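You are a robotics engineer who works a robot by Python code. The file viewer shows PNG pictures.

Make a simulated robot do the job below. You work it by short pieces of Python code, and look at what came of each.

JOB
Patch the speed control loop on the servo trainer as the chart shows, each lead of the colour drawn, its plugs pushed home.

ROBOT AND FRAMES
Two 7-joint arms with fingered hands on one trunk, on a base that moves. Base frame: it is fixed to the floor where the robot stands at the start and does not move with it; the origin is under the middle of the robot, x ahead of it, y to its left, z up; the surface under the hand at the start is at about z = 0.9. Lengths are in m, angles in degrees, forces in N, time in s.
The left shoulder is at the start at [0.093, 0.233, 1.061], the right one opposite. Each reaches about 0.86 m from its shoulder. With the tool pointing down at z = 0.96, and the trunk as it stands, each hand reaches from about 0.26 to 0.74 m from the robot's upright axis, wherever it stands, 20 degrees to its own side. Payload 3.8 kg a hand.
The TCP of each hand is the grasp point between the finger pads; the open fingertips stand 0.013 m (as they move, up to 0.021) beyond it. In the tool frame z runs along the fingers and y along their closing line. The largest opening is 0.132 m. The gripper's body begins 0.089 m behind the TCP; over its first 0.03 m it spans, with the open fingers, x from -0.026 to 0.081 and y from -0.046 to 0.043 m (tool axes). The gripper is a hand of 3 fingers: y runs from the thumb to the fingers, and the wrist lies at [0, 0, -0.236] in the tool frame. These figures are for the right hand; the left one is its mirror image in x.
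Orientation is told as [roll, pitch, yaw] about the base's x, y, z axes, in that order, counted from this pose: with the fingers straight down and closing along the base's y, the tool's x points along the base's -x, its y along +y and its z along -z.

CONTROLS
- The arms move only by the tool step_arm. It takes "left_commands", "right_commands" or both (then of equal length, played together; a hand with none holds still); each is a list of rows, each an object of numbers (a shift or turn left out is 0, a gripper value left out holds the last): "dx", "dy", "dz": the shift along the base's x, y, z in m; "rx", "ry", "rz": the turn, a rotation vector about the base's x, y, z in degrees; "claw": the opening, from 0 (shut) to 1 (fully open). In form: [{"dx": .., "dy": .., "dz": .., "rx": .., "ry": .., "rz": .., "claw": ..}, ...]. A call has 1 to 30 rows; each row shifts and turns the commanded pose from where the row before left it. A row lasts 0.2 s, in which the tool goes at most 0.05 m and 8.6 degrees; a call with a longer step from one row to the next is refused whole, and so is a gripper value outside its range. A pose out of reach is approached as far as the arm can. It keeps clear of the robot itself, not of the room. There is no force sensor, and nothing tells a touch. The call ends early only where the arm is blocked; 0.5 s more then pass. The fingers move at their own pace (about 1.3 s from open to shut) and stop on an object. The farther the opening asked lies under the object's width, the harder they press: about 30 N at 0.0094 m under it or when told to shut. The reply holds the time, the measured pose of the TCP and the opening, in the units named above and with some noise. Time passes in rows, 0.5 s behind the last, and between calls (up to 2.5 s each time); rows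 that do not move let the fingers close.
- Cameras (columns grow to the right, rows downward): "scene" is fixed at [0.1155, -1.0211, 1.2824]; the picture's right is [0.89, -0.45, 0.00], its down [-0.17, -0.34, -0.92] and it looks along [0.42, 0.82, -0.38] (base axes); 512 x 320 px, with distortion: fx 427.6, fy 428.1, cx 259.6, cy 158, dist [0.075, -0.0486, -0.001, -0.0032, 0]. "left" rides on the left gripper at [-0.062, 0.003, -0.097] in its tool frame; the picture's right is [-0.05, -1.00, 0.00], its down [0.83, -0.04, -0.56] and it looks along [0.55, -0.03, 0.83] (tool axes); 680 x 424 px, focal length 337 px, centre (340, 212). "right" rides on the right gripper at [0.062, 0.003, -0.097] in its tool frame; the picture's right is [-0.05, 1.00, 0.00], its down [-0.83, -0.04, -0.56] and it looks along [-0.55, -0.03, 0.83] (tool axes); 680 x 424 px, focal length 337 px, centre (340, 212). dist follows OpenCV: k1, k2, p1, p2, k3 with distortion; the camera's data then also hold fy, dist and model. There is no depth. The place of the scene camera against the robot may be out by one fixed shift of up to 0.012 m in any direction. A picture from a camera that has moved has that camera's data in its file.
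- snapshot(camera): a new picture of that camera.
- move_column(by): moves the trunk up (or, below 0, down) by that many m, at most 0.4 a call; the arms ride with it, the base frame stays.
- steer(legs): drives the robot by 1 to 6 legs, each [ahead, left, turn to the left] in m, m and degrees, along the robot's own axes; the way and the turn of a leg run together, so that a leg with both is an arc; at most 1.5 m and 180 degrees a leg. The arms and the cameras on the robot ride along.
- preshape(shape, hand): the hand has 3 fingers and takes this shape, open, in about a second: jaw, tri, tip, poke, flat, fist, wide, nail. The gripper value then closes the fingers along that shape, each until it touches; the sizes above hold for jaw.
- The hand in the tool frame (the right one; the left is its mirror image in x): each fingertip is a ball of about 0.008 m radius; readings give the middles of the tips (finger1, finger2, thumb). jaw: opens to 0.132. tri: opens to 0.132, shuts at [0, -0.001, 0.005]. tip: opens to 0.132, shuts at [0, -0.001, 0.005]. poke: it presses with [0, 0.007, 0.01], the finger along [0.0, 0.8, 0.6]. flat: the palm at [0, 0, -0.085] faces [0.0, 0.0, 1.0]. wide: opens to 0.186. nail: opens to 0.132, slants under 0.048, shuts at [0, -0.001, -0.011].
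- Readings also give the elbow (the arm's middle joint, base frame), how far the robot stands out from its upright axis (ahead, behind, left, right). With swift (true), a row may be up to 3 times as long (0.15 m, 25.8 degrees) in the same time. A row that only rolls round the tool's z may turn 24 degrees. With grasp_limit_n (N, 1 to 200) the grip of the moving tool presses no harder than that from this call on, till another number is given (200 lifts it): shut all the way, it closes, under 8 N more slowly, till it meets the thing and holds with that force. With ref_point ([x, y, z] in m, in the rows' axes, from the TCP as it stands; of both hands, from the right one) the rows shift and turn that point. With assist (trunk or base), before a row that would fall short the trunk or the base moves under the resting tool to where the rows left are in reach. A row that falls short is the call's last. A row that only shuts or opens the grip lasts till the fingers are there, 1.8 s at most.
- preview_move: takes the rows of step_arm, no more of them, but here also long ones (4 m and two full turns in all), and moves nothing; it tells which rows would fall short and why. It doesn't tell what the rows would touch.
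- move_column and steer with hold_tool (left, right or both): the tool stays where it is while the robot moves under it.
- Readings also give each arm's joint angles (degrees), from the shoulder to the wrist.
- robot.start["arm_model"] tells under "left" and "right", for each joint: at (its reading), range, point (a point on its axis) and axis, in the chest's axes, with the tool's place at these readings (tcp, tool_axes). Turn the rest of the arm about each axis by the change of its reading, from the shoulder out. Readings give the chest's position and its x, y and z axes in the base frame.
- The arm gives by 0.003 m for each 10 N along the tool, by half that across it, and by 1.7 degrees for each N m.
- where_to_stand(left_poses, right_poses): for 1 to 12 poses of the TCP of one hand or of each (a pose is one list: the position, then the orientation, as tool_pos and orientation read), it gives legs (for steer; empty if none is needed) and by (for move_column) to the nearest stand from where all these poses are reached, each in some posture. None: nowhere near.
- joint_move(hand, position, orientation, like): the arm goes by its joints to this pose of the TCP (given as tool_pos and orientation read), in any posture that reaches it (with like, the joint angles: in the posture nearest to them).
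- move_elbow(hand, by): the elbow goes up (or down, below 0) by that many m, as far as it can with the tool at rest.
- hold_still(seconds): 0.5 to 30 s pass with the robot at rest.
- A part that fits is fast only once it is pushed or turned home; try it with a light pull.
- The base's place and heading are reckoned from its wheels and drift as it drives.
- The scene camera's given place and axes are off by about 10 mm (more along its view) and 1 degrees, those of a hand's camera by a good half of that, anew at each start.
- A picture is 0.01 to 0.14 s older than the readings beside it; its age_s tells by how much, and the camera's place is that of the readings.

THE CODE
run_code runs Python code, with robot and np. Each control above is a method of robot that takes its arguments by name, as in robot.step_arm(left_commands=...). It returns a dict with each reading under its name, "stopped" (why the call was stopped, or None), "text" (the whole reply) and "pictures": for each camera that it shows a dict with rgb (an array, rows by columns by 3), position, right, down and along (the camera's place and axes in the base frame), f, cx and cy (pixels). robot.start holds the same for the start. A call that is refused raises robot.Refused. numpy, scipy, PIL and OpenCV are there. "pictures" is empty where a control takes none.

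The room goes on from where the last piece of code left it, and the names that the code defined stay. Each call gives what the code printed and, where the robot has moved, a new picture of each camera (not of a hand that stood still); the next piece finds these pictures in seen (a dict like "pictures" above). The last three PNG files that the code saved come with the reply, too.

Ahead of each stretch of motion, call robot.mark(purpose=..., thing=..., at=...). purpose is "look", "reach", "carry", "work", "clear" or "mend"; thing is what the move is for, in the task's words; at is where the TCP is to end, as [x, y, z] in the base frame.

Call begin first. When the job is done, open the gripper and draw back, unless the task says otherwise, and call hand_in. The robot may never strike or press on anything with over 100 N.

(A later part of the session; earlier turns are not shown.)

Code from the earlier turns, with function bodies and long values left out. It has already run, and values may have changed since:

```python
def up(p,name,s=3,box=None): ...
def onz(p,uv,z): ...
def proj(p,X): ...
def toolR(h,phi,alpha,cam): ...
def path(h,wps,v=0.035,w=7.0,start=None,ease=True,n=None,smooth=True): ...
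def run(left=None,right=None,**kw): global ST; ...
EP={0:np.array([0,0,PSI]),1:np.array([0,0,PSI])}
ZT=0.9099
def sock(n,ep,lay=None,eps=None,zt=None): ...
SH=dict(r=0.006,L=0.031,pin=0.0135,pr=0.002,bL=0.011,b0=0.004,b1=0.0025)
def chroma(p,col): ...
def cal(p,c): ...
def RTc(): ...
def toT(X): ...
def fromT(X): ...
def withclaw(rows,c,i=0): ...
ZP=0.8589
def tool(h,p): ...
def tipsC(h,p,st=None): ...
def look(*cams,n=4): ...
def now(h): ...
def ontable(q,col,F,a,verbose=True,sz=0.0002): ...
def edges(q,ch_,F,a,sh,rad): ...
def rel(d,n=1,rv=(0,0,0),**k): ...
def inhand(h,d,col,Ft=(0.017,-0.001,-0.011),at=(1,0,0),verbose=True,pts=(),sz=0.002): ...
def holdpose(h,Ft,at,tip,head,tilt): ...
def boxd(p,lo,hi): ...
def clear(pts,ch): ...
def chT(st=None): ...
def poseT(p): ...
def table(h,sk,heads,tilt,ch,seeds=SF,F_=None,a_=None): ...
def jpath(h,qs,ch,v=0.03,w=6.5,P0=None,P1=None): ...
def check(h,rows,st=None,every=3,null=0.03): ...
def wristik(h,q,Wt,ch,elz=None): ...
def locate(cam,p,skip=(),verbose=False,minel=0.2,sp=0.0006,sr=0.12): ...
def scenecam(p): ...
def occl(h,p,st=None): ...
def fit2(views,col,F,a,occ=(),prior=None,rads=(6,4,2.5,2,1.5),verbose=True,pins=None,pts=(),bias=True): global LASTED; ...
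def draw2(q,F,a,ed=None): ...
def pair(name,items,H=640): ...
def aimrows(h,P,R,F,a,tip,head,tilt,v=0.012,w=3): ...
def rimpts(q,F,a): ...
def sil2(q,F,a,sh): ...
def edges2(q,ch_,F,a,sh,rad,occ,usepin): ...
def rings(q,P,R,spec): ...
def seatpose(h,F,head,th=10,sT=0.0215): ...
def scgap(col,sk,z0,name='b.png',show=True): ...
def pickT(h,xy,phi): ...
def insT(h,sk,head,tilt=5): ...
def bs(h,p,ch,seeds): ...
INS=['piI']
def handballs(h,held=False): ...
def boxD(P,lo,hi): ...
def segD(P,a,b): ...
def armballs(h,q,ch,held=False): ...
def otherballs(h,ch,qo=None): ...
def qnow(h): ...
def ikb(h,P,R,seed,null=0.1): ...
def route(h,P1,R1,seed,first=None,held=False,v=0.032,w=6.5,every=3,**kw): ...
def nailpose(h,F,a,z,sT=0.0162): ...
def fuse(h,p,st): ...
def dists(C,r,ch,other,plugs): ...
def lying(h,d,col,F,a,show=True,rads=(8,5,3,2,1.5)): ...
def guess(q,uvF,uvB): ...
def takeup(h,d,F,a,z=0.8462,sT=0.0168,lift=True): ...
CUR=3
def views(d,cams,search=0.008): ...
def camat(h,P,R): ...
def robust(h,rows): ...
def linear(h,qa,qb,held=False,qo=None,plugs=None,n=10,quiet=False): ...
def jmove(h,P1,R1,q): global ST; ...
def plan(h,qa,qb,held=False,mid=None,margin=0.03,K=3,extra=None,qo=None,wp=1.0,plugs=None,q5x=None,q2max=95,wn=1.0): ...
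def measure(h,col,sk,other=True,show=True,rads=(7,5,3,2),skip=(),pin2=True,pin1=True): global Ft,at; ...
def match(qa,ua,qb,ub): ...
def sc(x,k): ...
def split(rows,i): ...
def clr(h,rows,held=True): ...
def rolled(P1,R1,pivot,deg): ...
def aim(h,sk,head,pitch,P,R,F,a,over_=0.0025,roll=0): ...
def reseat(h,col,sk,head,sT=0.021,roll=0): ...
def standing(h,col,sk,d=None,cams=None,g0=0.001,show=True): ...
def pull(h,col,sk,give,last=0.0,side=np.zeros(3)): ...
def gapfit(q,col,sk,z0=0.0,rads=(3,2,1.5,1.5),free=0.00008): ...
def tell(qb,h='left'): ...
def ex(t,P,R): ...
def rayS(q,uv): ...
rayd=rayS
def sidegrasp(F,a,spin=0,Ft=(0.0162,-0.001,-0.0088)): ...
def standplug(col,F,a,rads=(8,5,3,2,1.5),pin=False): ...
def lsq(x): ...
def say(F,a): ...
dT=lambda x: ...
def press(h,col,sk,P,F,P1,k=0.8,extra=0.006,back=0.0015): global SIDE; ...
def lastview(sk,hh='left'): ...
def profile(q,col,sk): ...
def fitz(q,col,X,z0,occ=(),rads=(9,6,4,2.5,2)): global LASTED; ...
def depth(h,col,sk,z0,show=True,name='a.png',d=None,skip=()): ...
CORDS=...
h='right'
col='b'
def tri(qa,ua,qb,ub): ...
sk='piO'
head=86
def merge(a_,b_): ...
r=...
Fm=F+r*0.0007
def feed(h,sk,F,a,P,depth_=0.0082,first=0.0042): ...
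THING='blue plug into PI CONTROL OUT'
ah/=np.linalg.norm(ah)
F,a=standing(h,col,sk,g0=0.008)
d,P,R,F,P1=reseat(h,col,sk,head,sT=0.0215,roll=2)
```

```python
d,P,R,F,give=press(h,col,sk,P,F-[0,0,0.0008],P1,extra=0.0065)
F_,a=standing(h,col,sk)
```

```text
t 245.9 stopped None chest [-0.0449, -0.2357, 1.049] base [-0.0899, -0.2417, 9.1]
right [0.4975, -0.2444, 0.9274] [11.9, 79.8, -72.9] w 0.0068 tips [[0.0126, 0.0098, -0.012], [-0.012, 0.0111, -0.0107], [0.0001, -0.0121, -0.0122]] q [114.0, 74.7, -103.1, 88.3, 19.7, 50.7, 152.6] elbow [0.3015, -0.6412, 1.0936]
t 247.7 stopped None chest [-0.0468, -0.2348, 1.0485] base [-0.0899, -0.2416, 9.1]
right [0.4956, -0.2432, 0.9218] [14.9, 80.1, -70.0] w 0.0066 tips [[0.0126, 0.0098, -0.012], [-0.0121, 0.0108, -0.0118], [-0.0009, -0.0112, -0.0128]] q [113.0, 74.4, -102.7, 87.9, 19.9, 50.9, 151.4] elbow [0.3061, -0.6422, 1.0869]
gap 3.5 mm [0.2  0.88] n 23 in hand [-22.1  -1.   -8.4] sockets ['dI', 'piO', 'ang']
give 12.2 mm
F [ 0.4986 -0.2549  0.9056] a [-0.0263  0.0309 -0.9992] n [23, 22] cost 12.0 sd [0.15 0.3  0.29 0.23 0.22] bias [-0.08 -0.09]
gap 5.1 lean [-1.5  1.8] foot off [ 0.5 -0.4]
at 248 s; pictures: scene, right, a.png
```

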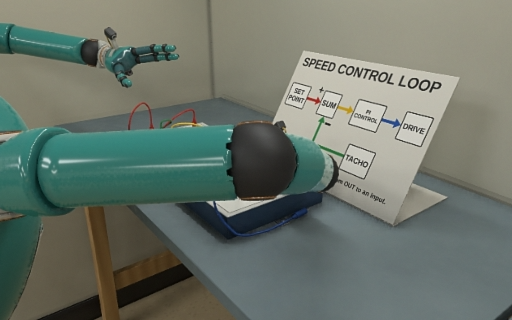

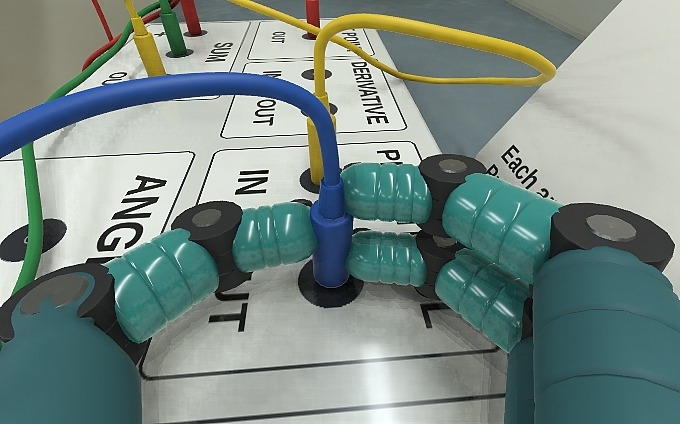

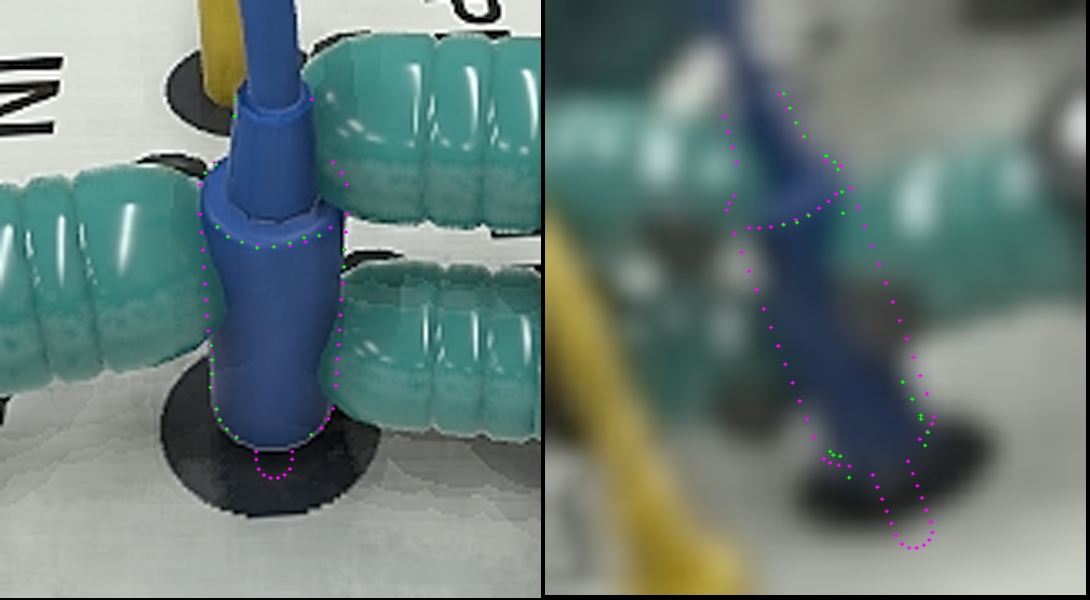

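```python
ah=np.r_[a[:2],0];ah/=np.linalg.norm(ah);z0=now(h)[0][2];print(z0)
run(right=rel(ah*0.0028,3))
F_,a=standing(h,col,sk,g0=0.003);d,P,R,F=depth(h,col,sk,0.002,skip=INS,name='b.png');print(now(h)[0])
```

```text
0.92266172838314
t 248.5 stopped None chest [-0.0463, -0.235, 1.0484] base [-0.0899, -0.2417, 9.1]
right [0.4972, -0.2431, 0.9196] [14.1, 79.8, -70.8] w 0.0064 tips [[0.0126, 0.0098, -0.012], [-0.0115, 0.0106, -0.0102], [-0.0009, -0.0112, -0.0128]] q [112.7, 74.3, -102.7, 88.2, 19.9, 50.3, 151.2] elbow [0.3061, -0.6422, 1.0869]
F [ 0.4983 -0.2545  0.9012] a [-0.0208  0.009  -0.9997] n [25, 25] cost 10.8 sd [0.12 0.19 0.22 0.19 0.2 ] bias [-0.31  0.2 ]
gap 0.7 lean [-1.2  0.5] foot off [ 0.3 -0.1]
gap 0.2 mm [-0.28  0.62] n 24 in hand [-21.8  -0.5  -8.9] sockets ['dI', 'piO']
[ 0.4971 -0.2435  0.9196]
at 248 s; pictures: scene, right, a.png, b.png
```

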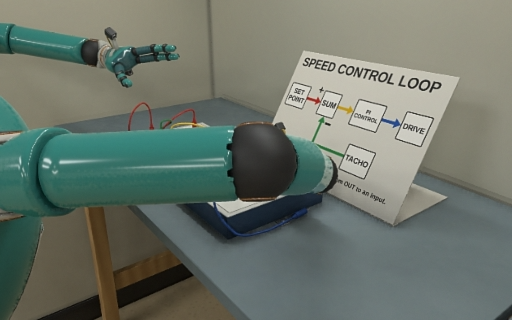

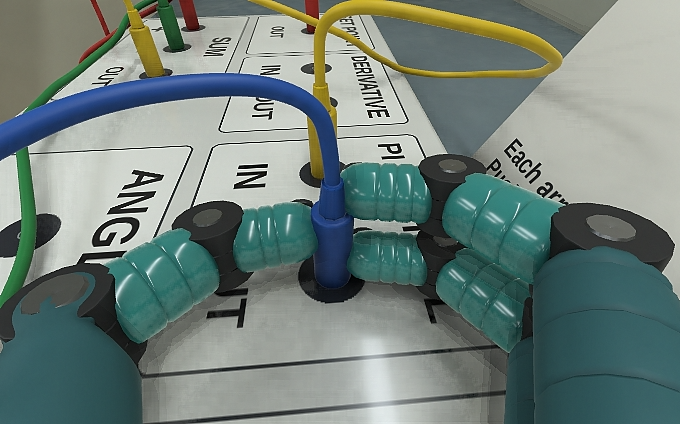

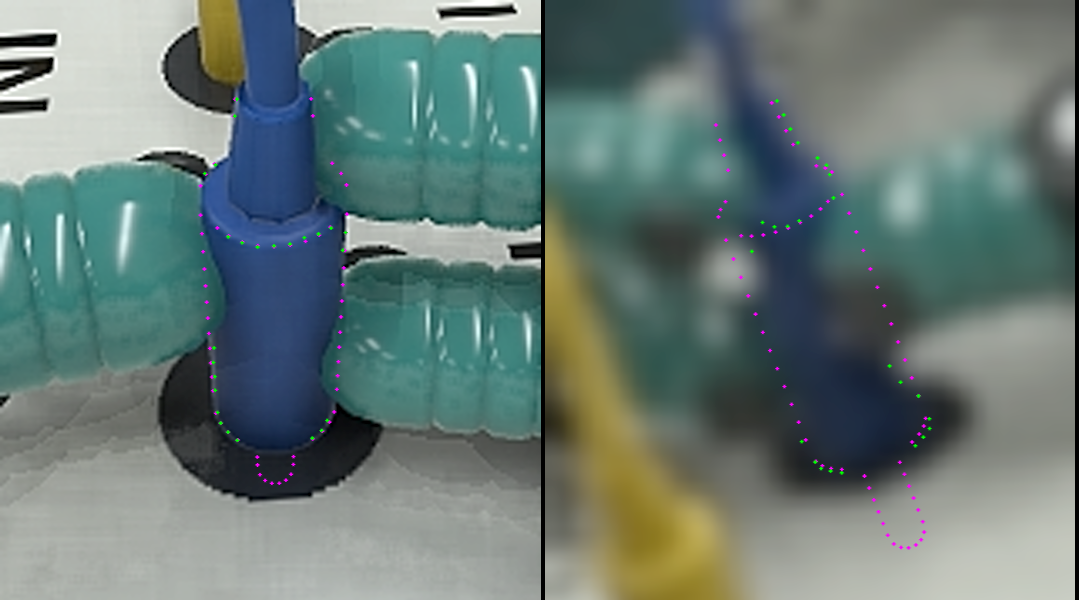

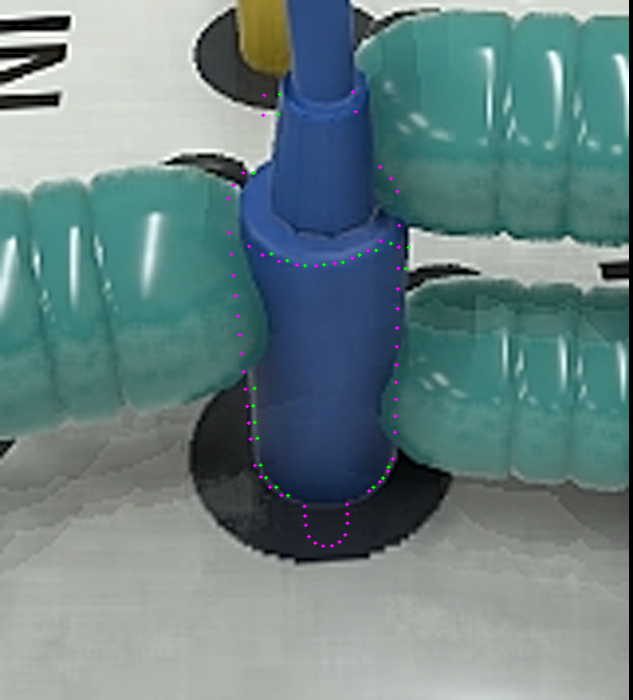

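```python
d,P,R,F=pull(h,col,sk,0.0066,0.0015)
F_,a=standing(h,col,sk,g0=0)
q,o=locate('right',d['right'],skip=INS,sp=0.002);print('foot %.2f shoulder %.2f'%profile(q,col,sk))
up(look('scene',n=8)['scene'],'c.png',6,(170,170,360,260))
```

```text
t 248.8 stopped None chest [-0.0463, -0.235, 1.0484] base [-0.0899, -0.2417, 9.1]
right [0.4972, -0.243, 0.9195] [14.6, 79.7, -70.2] w 0.0064 tips [[0.0126, 0.0098, -0.012], [-0.0115, 0.0106, -0.0102], [-0.0009, -0.0112, -0.0128]] q [112.6, 74.3, -102.6, 88.3, 19.9, 50.3, 151.0] elbow [0.3022, -0.6437, 1.0845]
t 250.6 stopped None chest [-0.0454, -0.2352, 1.0487] base [-0.0899, -0.2417, 9.1]
right [0.4953, -0.243, 0.9226] [11.8, 79.8, -73.1] w 0.0073 tips [[0.0125, 0.0112, -0.0107], [-0.0118, 0.0117, -0.0092], [0.0002, -0.0139, -0.0123]] q [113.1, 74.7, -102.7, 88.6, 19.6, 50.3, 151.9] elbow [0.3018, -0.6409, 1.0871]
gap 1.2 mm [-0.51 -0.08] n 28 in hand [-23.   -0.1  -8.2] sockets ['dI', 'piO', 'ang']
t 252.4 stopped None chest [-0.0458, -0.2352, 1.0488] base [-0.0899, -0.2417, 9.1]
right [0.496, -0.2445, 0.9217] [11.7, 79.8, -73.2] w 0.0245 tips [[0.0118, 0.0199, -0.011], [-0.0122, 0.0215, -0.0107], [0.0, -0.0232, -0.0127]] q [113.2, 74.7, -102.7, 88.7, 19.6, 50.2, 152.0] elbow [0.302, -0.6434, 1.091]
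gap 1.5 mm [-0.63 -0.32] n 51 in hand [-23.4   0.5  -8.4] sockets ['piO', 'ang']
F [ 0.498  -0.255   0.9017] a [ 0.0135 -0.0275 -0.9995] n [51, 51] cost 25.6 sd [0.07 0.23 0.23 0.14 0.15] bias [-0.67 -0.82]
gap 1.2 lean [ 0.8 -1.6] foot off [-0.1 -0.5]
foot 1.00 shoulder 29.90
at 252 s; pictures: scene, right, b.png, a.png, c.png
```

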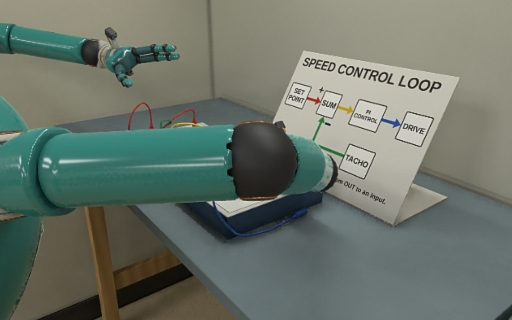

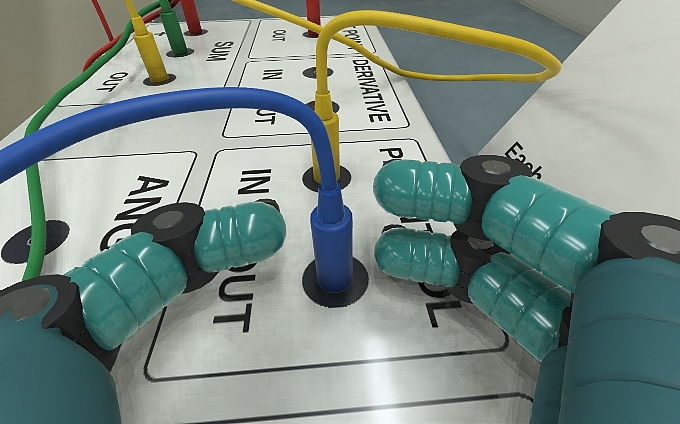

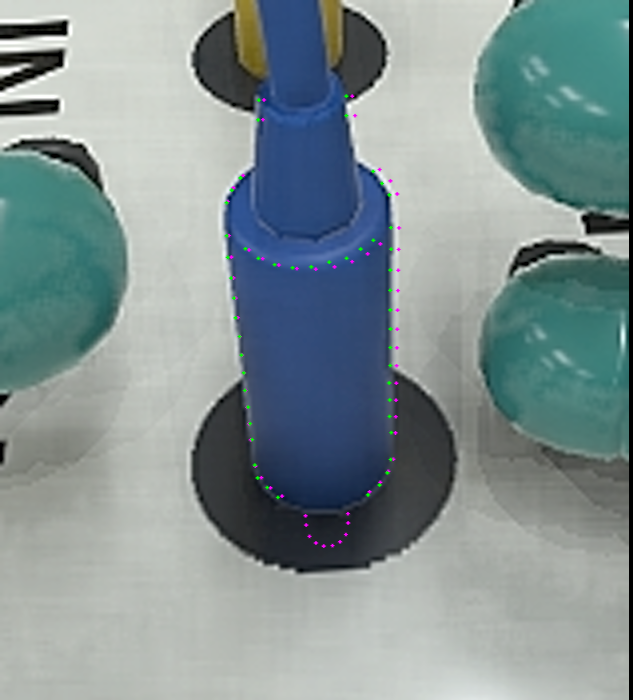

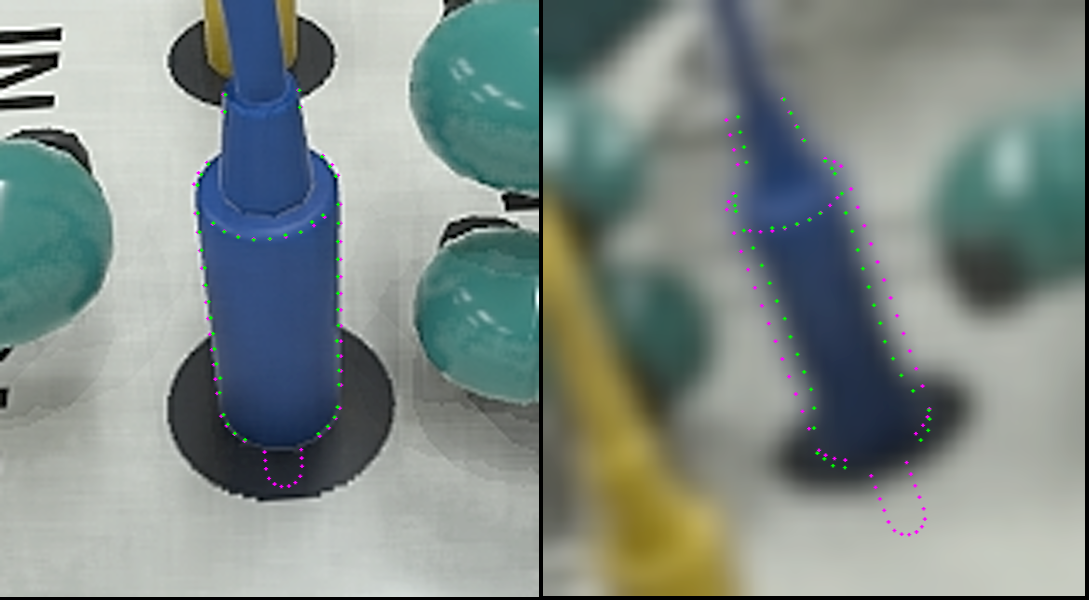

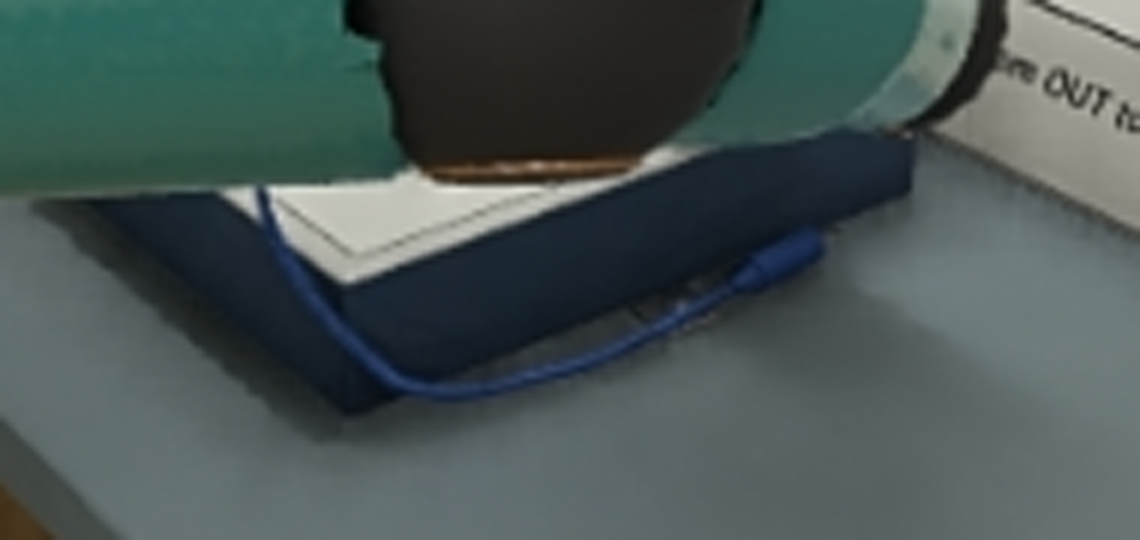

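```python
INS.append('piO')
d=look('scene','left',n=12);qS=scenecam(d['scene']);qL=locate('left',d['left'],skip=INS)[0]
def onS(q,uv,z): r=rayd(q,uv);return q['position']+r*(z-q['position'][2])/r[2]
Fg,Bg=onS(qS,(306.2,209.4),ZP),onS(qS,(295.3,215),ZP);ag=(Fg-Bg)/np.linalg.norm(Fg-Bg)
F,a=fit2([qS],'b',Fg,ag,(),prior=lambda F,a:[a[2]/0.001,(F[2]-ZP)/0.00005],rads=(2,1.5,1.5),pins=[False]);print(toT(Fg).round(3),toT(Bg).round(3),toT(F).round(4),np.degrees(np.arctan2(a[1],a[0])-EP[CUR][2]))
Fb1,ab1=F,a
wall=np.array([fromT([u_,-0.483,z_]) for u_ in np.linspace(0.275,0.509,20) for z_ in(0.851,ZT)])
pair('a.png',[(qS,F-a*.014,draw2(qS,F,a)+[(proj(qS,wall),(0,255,255))],40)],700)
print([toT(onS(qS,uv,0.854)).round(3) for uv in((285,221.5),(270,228.5),(255,234),(243,235.5))])
up(d['left'],'c.png',5,(300,60,540,220))
blueS=[(213.5,201),(216,211),(222,220),(230,229),(237,234),(245,235.5),(258,233)]
```

```text
F [ 0.5253 -0.4238  0.8572] a [ 0.9525  0.3046 -0.    ] n [44] cost 3.6 sd [0.66 0.67 0.05 0.78 0.37] bias [0.31]
[ 0.453 -0.497  0.857] [ 0.421 -0.5    0.857] [ 0.4476 -0.4967  0.8572] 8.36981893430943
[array([ 0.392, -0.503,  0.854]), array([ 0.353, -0.505,  0.854]), array([ 0.32 , -0.504,  0.854]), array([ 0.3  , -0.494,  0.854])]
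at 252 s; pictures: a.png, c.png
```

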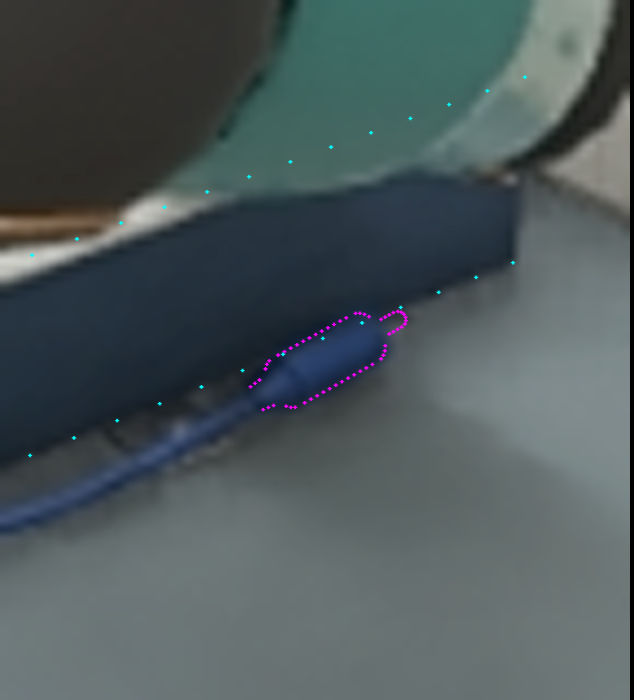

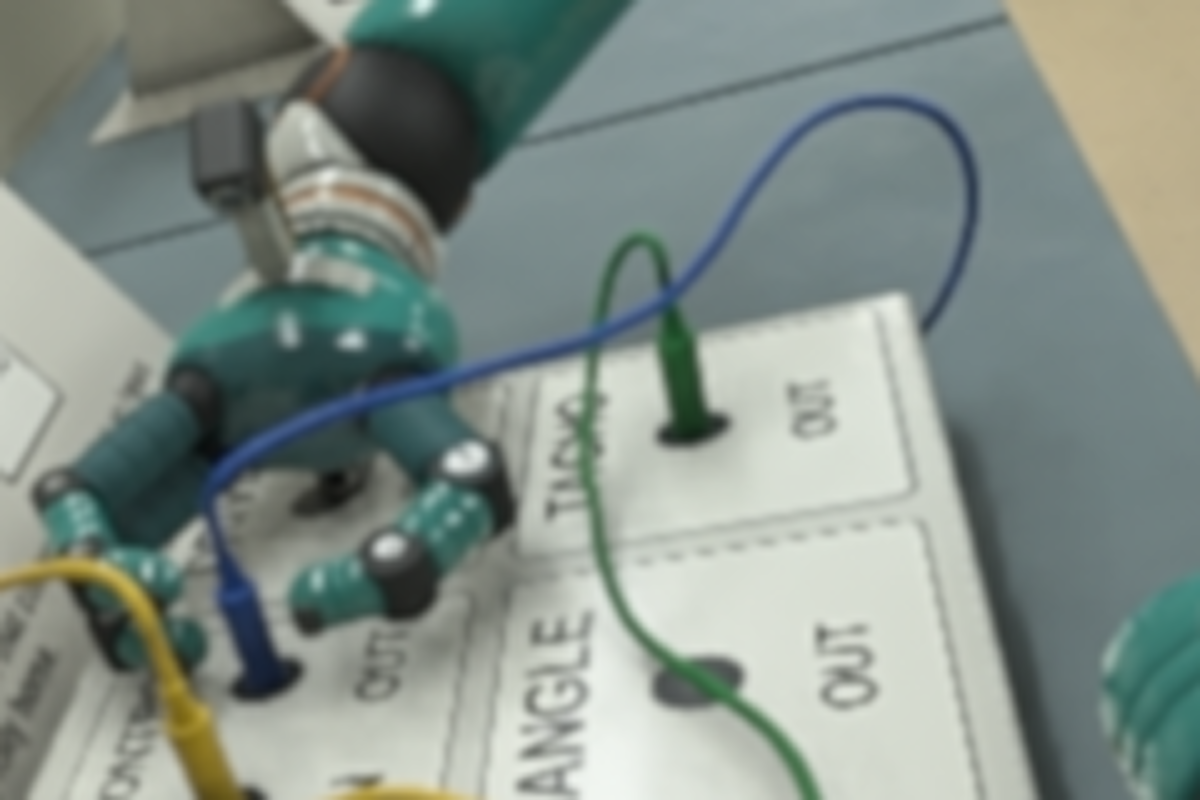

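```python
dr=look('right');qR=locate('right',dr['right'],skip=INS)[0]
blueL=np.array([(230,560),(207,495),(250,445),(340,410),(450,375),(560,347),(660,300),(720,240),(790,140),(880,100),(950,130),(975,200),(960,270),(925,330)])/5+[299.6,59.6]
C1=match(qR,[(315,130),(280,103),(220,95),(130,110),(50,140),(0,165)],qL,blueL[:7])
C2=match(qS,blueS[:5],qL,blueL[8:])
Rk=toolR(h,np.degrees(EP[CUR][2])+3,0,-1);Gk=fromT([0.35,-0.567,0.925])
print(ikb(h,Gk,Rk,[129,75,-110,85,-65,76,111]).round())
```

```text
(315, 130) [ 0.445 -0.323  0.956] 0.0 mm
(280, 103) [ 0.439 -0.326  0.964] 0.2 mm
(220, 95) [ 0.428 -0.33   0.968] 0.1 mm
(130, 110) [ 0.414 -0.335  0.968] 0.2 mm
(50, 140) [ 0.403 -0.342  0.967] 0.0 mm
(0, 165) [ 0.397 -0.346  0.966] 0.1 mm
(213.5, 201) [ 0.252 -0.475  0.931] 0.1 mm
(216, 211) [ 0.259 -0.47   0.907] 0.0 mm
(222, 220) [ 0.252 -0.501  0.907] 0.0 mm
(230, 229) [ 0.247 -0.534  0.907] 0.1 mm
(237, 234) [ 0.247 -0.554  0.908] 0.1 mm
[134.  95. -97. 107. -72.  89. 125.]
at 252 s; pictures: none, as the robot has not moved
```

```python
CORDS=CORDS[:6]+[np.array([[0.448,-0.325,0.94],[0.43,-0.33,0.968],[0.397,-0.346,0.966],[0.335,-0.395,0.945],[0.275,-0.45,0.97],[0.25,-0.48,0.93],[0.27,-0.5,0.88]])]
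P,R=now(h);first=(P-R[:,2]*0.06+[0,0,0.008],R)
Rk=toolR(h,np.degrees(EP[CUR][2])+0,0,-1);Gk=fromT([0.352,-0.569,0.94])
rows=route(h,Gk,Rk,[134,95,-97,107,-72,89,125],first=first,every=30,extra=lambda t,P,R:[max(0,0.94+0.03*np.sin(np.pi*t)-P[2])/0.01],v=0.028,w=7.5,margin=0.035)
robust(h,rows);clr(h,rows,False)
```

```text
clearance cm {'wall': 88.8, 'table': 8.9, 'trainer': 4.0, 'chart': 8.2, 'trunk': 30.5, 'plugs': 2.8, 'other': 37.5} end [ 141   94 -103  105  -70   89  126] cost 3
1 [ 113   76 -103   88   19   51  152] tcp [ 0.45 -0.32  0.93] el [ 0.19 -0.68  1.09] wr [ 0.43 -0.55  0.97] e0.000 m19 [0.98, 0.11, 0.31]
22 [ 140   95 -102  105  -71   90  127] tcp [ 0.35 -0.57  0.94] el [ 0.1  -0.72  1.17] wr [ 0.35 -0.57  1.18] e0.000 m25 [0.99, 0.25, 0.31]
22 rows; every row is in reach
   variant ends [ 142   95 -103  105  -70   89  127] elbow [ 0.1  -0.72  1.17]
   variant ends [137  95 -98 105 -71  90 127] elbow [ 0.1  -0.73  1.17]
   variant ends [ 147   94 -110  105  -69   88  126] elbow [ 0.09 -0.72  1.18]
   variant ends [134  95 -94 105 -71  91 127] elbow [ 0.1  -0.73  1.16]
[ 113   76 -103   88   19   51  152] [ 0.45 -0.32  0.93] el [ 0.19 -0.68  1.09] {'wall': 79.7, 'table': 5.6, 'trainer': 0.6, 'chart': 6.3, 'trunk': 29.5, 'plugs': -0.1, 'other': 30.5}
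[ 114   77 -103   87   19   54  153] [ 0.45 -0.34  0.93] el [ 0.18 -0.69  1.1 ] {'wall': 81.6, 'table': 6.1, 'trainer': 1.2, 'chart': 6.6, 'trunk': 29.8, 'plugs': 0.7, 'other': 31.8}
[ 114   80 -104   86   18   58  154] [ 0.44 -0.37  0.94] el [ 0.17 -0.7   1.1 ] {'wall': 84.1, 'table': 6.8, 'trainer': 1.9, 'chart': 7.0, 'trunk': 30.1, 'plugs': -0.1, 'other': 33.6}
[ 115   82 -104   85   16   61  154] [ 0.44 -0.39  0.95] el [ 0.16 -0.7   1.1 ] {'wall': 86.7, 'table': 7.8, 'trainer': 2.9, 'chart': 7.6, 'trunk': 30.3, 'plugs': 0.6, 'other': 35.5}
[ 116   84 -104   83   12   63  150] [ 0.44 -0.41  0.96] el [ 0.15 -0.71  1.11] {'wall': 88.5, 'table': 9.0, 'trainer': 4.0, 'chart': 8.1, 'trunk': 30.5, 'plugs': 2.2, 'other': 37.0}
[ 117   85 -103   82    9   65  147] [ 0.44 -0.42  0.96] el [ 0.15 -0.71  1.11] {'wall': 89.6, 'table': 9.2, 'trainer': 4.2, 'chart': 8.5, 'trunk': 30.6, 'plugs': 3.5, 'other': 38.1}
[ 118   86 -103   81    5   66  143] [ 0.44 -0.44  0.97] el [ 0.14 -0.71  1.12] {'wall': 90.6, 'table': 9.3, 'trainer': 4.4, 'chart': 9.1, 'trunk': 30.6, 'plugs': 4.7, 'other': 39.2}
[ 120   87 -103   80    1   68  140] [ 0.44 -0.45  0.97] el [ 0.14 -0.71  1.12] {'wall': 91.7, 'table': 9.5, 'trainer': 4.6, 'chart': 10.0, 'trunk': 30.7, 'plugs': 6.0, 'other': 40.0}
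[ 121   89 -102   80   -3   70  137] [ 0.43 -0.46  0.98] el [ 0.13 -0.72  1.13] {'wall': 92.8, 'table': 9.6, 'trainer': 5.2, 'chart': 11.1, 'trunk': 30.8, 'plugs': 6.9, 'other': 40.6}
[ 123   90 -102   81   -8   71  134] [ 0.42 -0.47  0.98] el [ 0.12 -0.72  1.13] {'wall': 93.7, 'table': 9.7, 'trainer': 5.9, 'chart': 12.3, 'trunk': 30.9, 'plugs': 7.2, 'other': 40.9}
[ 125   91 -102   82  -13   73  132] [ 0.42 -0.48  0.97] el [ 0.12 -0.72  1.14] {'wall': 94.2, 'table': 9.6, 'trainer': 5.9, 'chart': 13.5, 'trunk': 30.9, 'plugs': 7.3, 'other': 41.0}
[ 127   92 -102   83  -19   74  130] [ 0.41 -0.48  0.97] el [ 0.12 -0.72  1.14] {'wall': 94.5, 'table': 9.6, 'trainer': 5.9, 'chart': 14.7, 'trunk': 31.0, 'plugs': 7.1, 'other': 41.1}
[ 129   93 -102   85  -24   75  128] [ 0.4  -0.49  0.97] el [ 0.11 -0.72  1.15] {'wall': 94.6, 'table': 9.8, 'trainer': 6.1, 'chart': 15.7, 'trunk': 31.0, 'plugs': 6.7, 'other': 41.1}
[ 131   93 -102   86  -30   77  127] [ 0.39 -0.5   0.97] el [ 0.11 -0.72  1.15] {'wall': 94.8, 'table': 10.1, 'trainer': 6.6, 'chart': 16.7, 'trunk': 31.0, 'plugs': 6.7, 'other': 40.9}
[ 133   94 -102   88  -35   78  126] [ 0.39 -0.51  0.97] el [ 0.1  -0.73  1.16] {'wall': 95.1, 'table': 10.6, 'trainer': 7.2, 'chart': 17.7, 'trunk': 31.1, 'plugs': 7.0, 'other': 40.9}
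[ 135   95 -102   90  -41   80  126] [ 0.38 -0.52  0.97] el [ 0.1  -0.73  1.16] {'wall': 95.5, 'table': 10.8, 'trainer': 7.9, 'chart': 18.4, 'trunk': 31.1, 'plugs': 7.5, 'other': 41.0}
[ 137   95 -102   93  -47   82  125] [ 0.37 -0.53  0.96] el [ 0.09 -0.73  1.16] {'wall': 95.8, 'table': 10.6, 'trainer': 7.9, 'chart': 19.0, 'trunk': 31.1, 'plugs': 7.9, 'other': 41.1}
[ 139   95 -102   95  -53   84  126] [ 0.37 -0.54  0.96] el [ 0.09 -0.73  1.17] {'wall': 96.1, 'table': 10.3, 'trainer': 7.7, 'chart': 19.4, 'trunk': 31.1, 'plugs': 7.4, 'other': 41.3}
[ 140   95 -102   98  -59   85  126] [ 0.36 -0.55  0.95] el [ 0.09 -0.73  1.17] {'wall': 96.5, 'table': 9.9, 'trainer': 7.4, 'chart': 19.8, 'trunk': 31.1, 'plugs': 7.0, 'other': 41.6}
[ 141   95 -103  102  -64   87  126] [ 0.36 -0.56  0.95] el [ 0.09 -0.72  1.17] {'wall': 96.9, 'table': 9.4, 'trainer': 7.3, 'chart': 20.1, 'trunk': 30.9, 'plugs': 6.9, 'other': 42.0}
[ 141   95 -103  104  -68   89  126] [ 0.35 -0.56  0.94] el [ 0.09 -0.72  1.17] {'wall': 97.2, 'table': 9.2, 'trainer': 7.4, 'chart': 20.4, 'trunk': 30.6, 'plugs': 7.0, 'other': 42.4}
[ 142   95 -103  105  -70   89  127] [ 0.35 -0.57  0.94] el [ 0.1  -0.72  1.17] {'wall': 97.4, 'table': 9.1, 'trainer': 7.2, 'chart': 20.4, 'trunk': 30.5, 'plugs': 7.1, 'other': 42.6}
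at 252 s; pictures: scene
```

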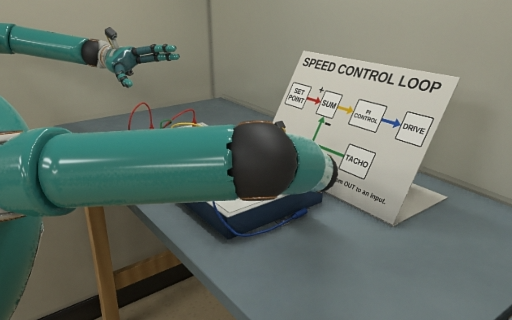

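```python
first=(P-R[:,2]*0.06+RTc()@[0.013,0,0.008],R)
rows=route(h,Gk,Rk,[134,95,-97,107,-72,89,125],first=first,every=30,extra=lambda t,P,R:[max(0,0.94+0.03*np.sin(np.pi*t)-P[2])/0.01],v=0.028,w=7.5,margin=0.035)
v0=np.cumsum([R.T@np.array([x['dx'],x['dy'],x['dz']]) for x in rows[:3]],0);print(v0.round(3))
assert all(abs(p[1])<0.004 or p[2]<-0.018 for p in v0)
robot.mark(purpose='reach',thing='blue lead, cord by the second plug',at=fromT([0.352,-0.569,0.866]).tolist())
run(right=withclaw(rows,1.0,len(rows)-9),grasp_limit_n=200)
d=look(h,'left','scene');up(d[h],'b.png',2);up(d['scene'],'c.png',5,(170,130,380,270));up(d['left'],'a.png',5,(300,40,540,200))
```

```text
clearance cm {'wall': 88.7, 'table': 9.3, 'trainer': 4.3, 'chart': 6.3, 'trunk': 30.1, 'plugs': 4.0, 'other': 38.1} end [ 143   94 -105  105  -70   89  126] cost 3
1 [ 113   75 -103   88   19   52  152] tcp [ 0.45 -0.32  0.93] el [ 0.19 -0.68  1.09] wr [ 0.43 -0.55  0.97] e0.000 m19 [0.98, 0.11, 0.3]
21 [ 142   95 -103  105  -70   89  127] tcp [ 0.35 -0.57  0.94] el [ 0.1  -0.72  1.17] wr [ 0.35 -0.57  1.18] e0.000 m25 [0.99, 0.26, 0.31]
21 rows; every row is in reach
[[ 0.001  0.003 -0.009]
 [ 0.003  0.008 -0.029]
 [ 0.006  0.014 -0.056]]
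t 256.9 stopped None chest [-0.0457, -0.2352, 1.049] base [-0.0899, -0.2417, 9.1]
right [0.4419, -0.5097, 0.9405] [0.1, 0.1, 9.5] w 0.1314 tips [[0.0116, 0.0741, 0.0047], [-0.0121, 0.0741, 0.0048], [0.0007, -0.0761, 0.0037]] q [143.7, 94.4, -105.8, 105.0, -69.9, 88.7, 126.1] elbow [0.2115, -0.7038, 1.1738]
at 257 s; pictures: scene, right, b.png, c.png, a.png
```

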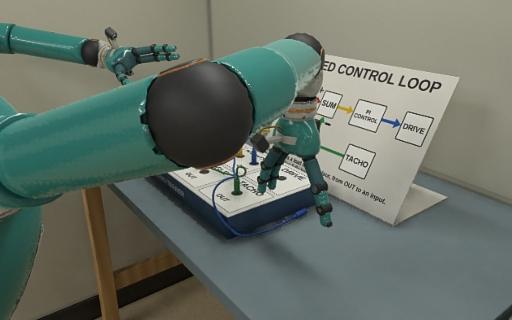

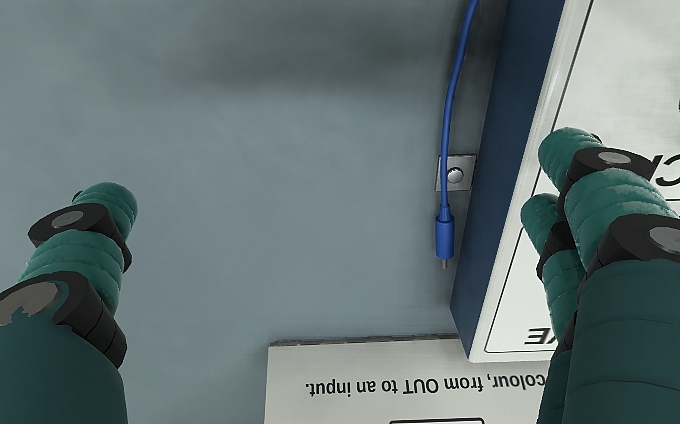

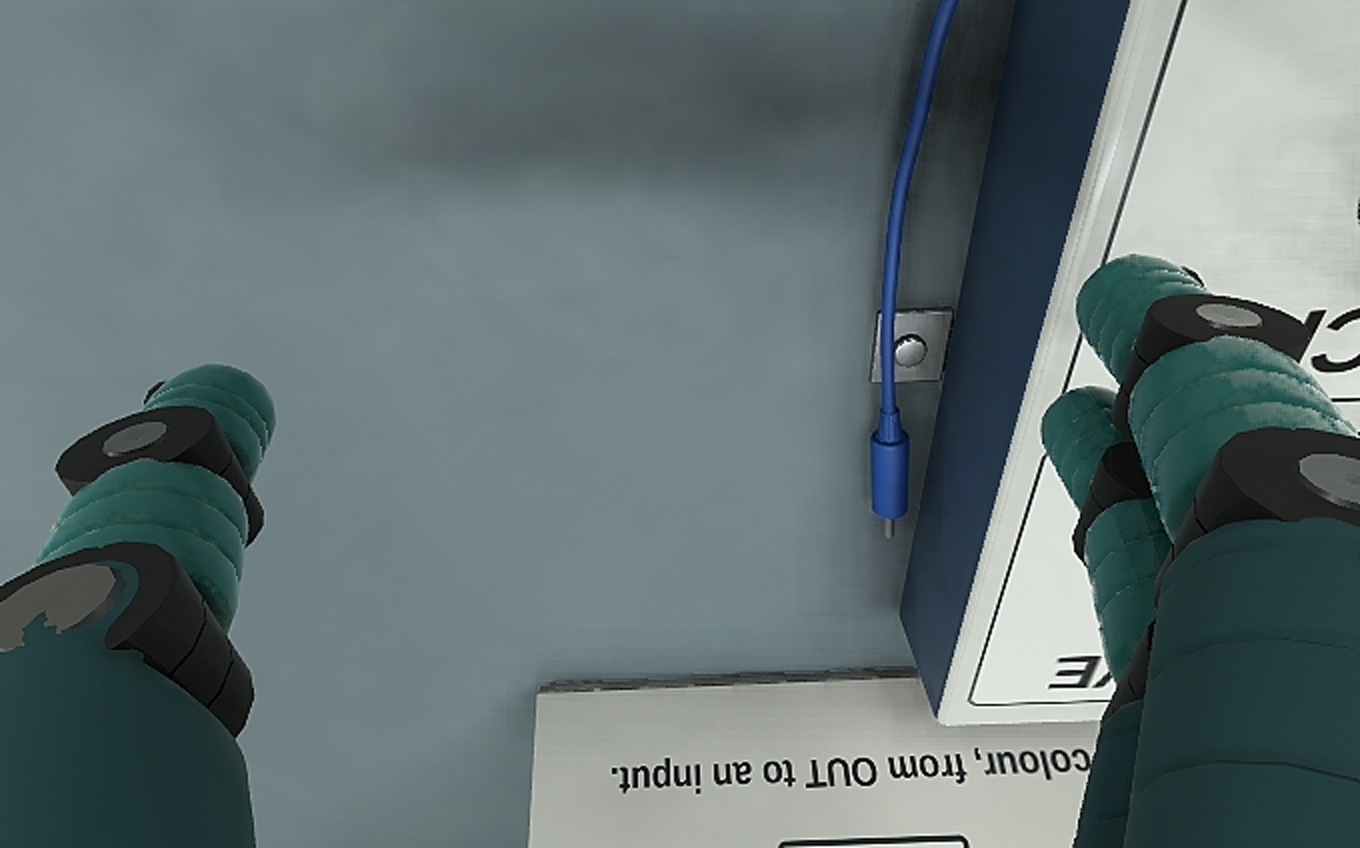

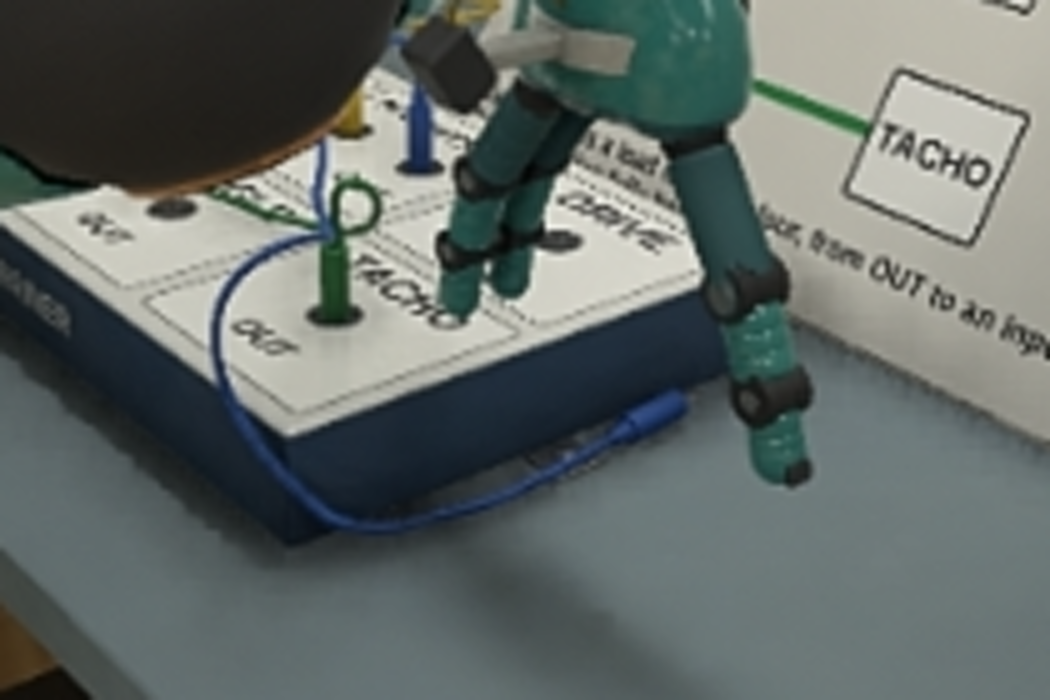

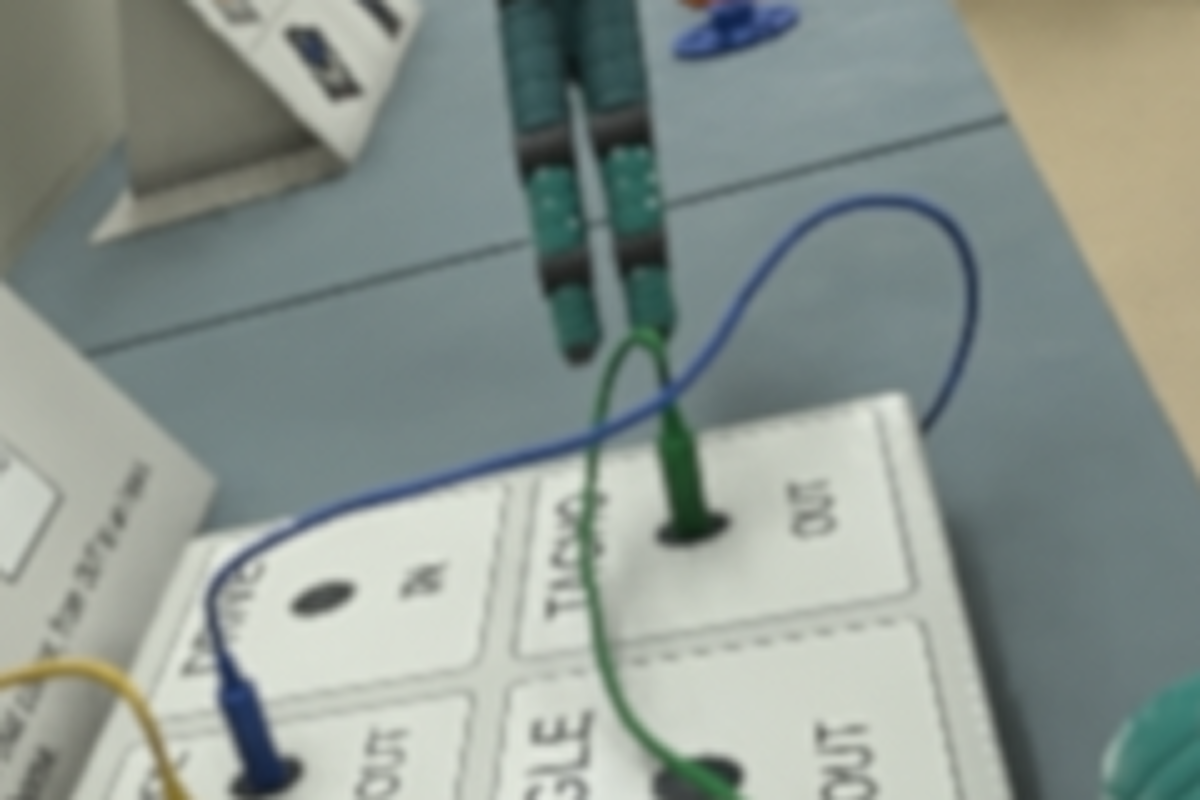

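```python
q=cal(d[h],h);qS=scenecam(d['scene'])
g=d[h]['rgb'].astype(float);c=chroma(q,'b')
for y in(10,60,110,140,220,280):
    row=g[y].mean(1);xs=np.arange(430,580)
    dark=(c[y,xs]>0.12)&(g[y,xs,2]<110);wb=[x for x in xs if all(c[y,x+k]>0.1 for k in range(14))][0]
    wt=[x for x in range(wb,600) if row[x]>120][0]
    print(y,wb,wt,'bottom',toT(onz(q,(wb-0.5,y),0.851)).round(4),'top',toT(onz(q,(wt-0.5,y),ZT-0.003)).round(4))
cordR=[]
for y in(2,30,60,90,120,150,190):
    xs=np.arange(425,485);w=np.clip(c[y,xs]-0.3,0,None);cordR.append(((w*xs).sum()/w.sum(),y))
print(np.round(cordR,1))
cordS=np.array([(215,340),(222,390),(255,445),(300,495),(345,522),(390,527),(440,518),(490,501),(545,473),(600,443)])/5+[169.6,129.6]
C=match(q,cordR,qS,cordS)
F,a=lying(h,d,'b',Fb1,ab1);print(toT(F),np.degrees(np.arctan2(a[1],a[0])-EP[CUR][2]))
print('tips',[toT(x).round(4) for x in tipsC(h,d[h],d['st'])]);print('tab',[toT(onz(q,uv,0.853)).round(3) for uv in((438,155),(475,154),(470,190),(435,191))])
```

```text
10 509 563 bottom [ 0.3072 -0.484   0.851 ] top [ 0.3049 -0.4855  0.8975]
60 497 549 bottom [ 0.3285 -0.4851  0.851 ] top [ 0.3208 -0.4856  0.8975]
110 488 536 bottom [ 0.3533 -0.4848  0.851 ] top [ 0.3393 -0.4854  0.8975]
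140 489 528 bottom [ 0.3705 -0.481   0.851 ] top [ 0.3519 -0.4854  0.8975]
220 435 506 bottom [ 0.4245 -0.5057  0.851 ] top [ 0.393  -0.4855  0.8975]
280 473 490 bottom [ 0.4809 -0.4717  0.851 ] top [ 0.4337 -0.4854  0.8975]
[[472.7   2. ]
 [465.1  30. ]
 [456.9  60. ]
 [450.   90. ]
 [445.9 120. ]
 [443.6 150. ]
 [443.4 190. ]]
(np.float64(472.749690146325), 2) [ 0.303 -0.504  0.859] 0.0 mm
(np.float64(465.0940768091269), 30) [ 0.314 -0.505  0.857] 0.2 mm
(np.float64(456.8860126652594), 60) [ 0.327 -0.506  0.855] 0.3 mm
(np.float64(450.01024191961955), 90) [ 0.341 -0.508  0.856] 0.1 mm
(np.float64(445.918212891389), 120) [ 0.356 -0.508  0.857] 0.4 mm
(np.float64(443.62248822149314), 150) [ 0.372 -0.508  0.858] 0.1 mm
(np.float64(443.4128496389635), 190) [ 0.398 -0.505  0.858] 0.3 mm
plug F [ 0.5255 -0.4253  0.8572] az 16.2 n 44 in tool [-96.6  69.5  83.8] [-0.993  0.116 -0.002]
[ 0.4477 -0.4982  0.8572] 6.795164600474817
tips [array([ 0.3396, -0.4939,  0.9365]), array([ 0.3633, -0.4938,  0.9364]), array([ 0.3508, -0.6441,  0.9373])]
tab [array([ 0.377, -0.509,  0.853]), array([ 0.378, -0.488,  0.853]), array([ 0.402, -0.487,  0.853]), array([ 0.401, -0.508,  0.853])]
at 257 s; pictures: a.png
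```

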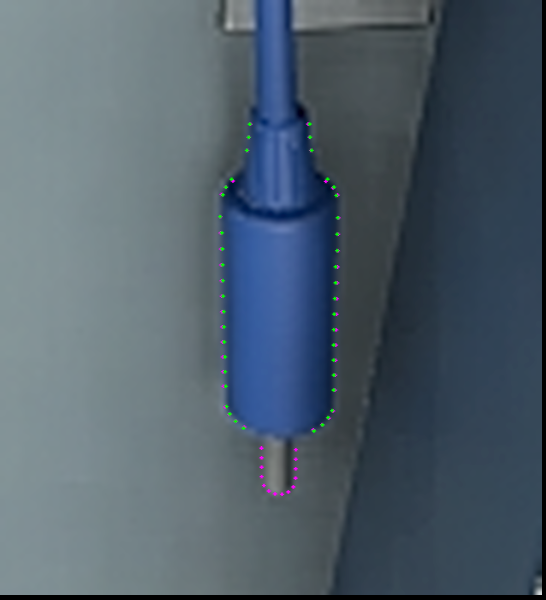

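```python
P,R=tool(h,d[h]);Gk=fromT([0.352,-0.5722,0.8652])
robot.mark(purpose='reach',thing='blue lead, cord by the second plug',at=Gk.tolist())
run(right=path(h,[(Gk+[0,0,0.056],Rk),(Gk,Rk)],v=0.011,w=3,start=(P,R)))
d=look(h,'scene');up(d[h],'b.png',2);up(d['scene'],'c.png',6,(190,160,380,280));print('tips',[toT(x).round(4) for x in tipsC(h,d[h],d['st'])])
```

```text
t 259.1 stopped None chest [-0.0458, -0.2352, 1.049] base [-0.0899, -0.2417, 9.1]
right [0.4439, -0.5145, 0.8632] [-0.2, -0.2, 9.4] w 0.1314 tips [[0.0116, 0.0741, 0.0047], [-0.0121, 0.0741, 0.0048], [0.0007, -0.0761, 0.0037]] q [134.6, 94.4, -107.9, 108.7, -75.5, 77.7, 127.3] elbow [0.2221, -0.7083, 1.1563]
tips [array([ 0.3409, -0.4987,  0.8581]), array([ 0.3646, -0.4987,  0.858 ]), array([ 0.3521, -0.6489,  0.8596])]
at 259 s; pictures: scene, right, b.png, c.png
```

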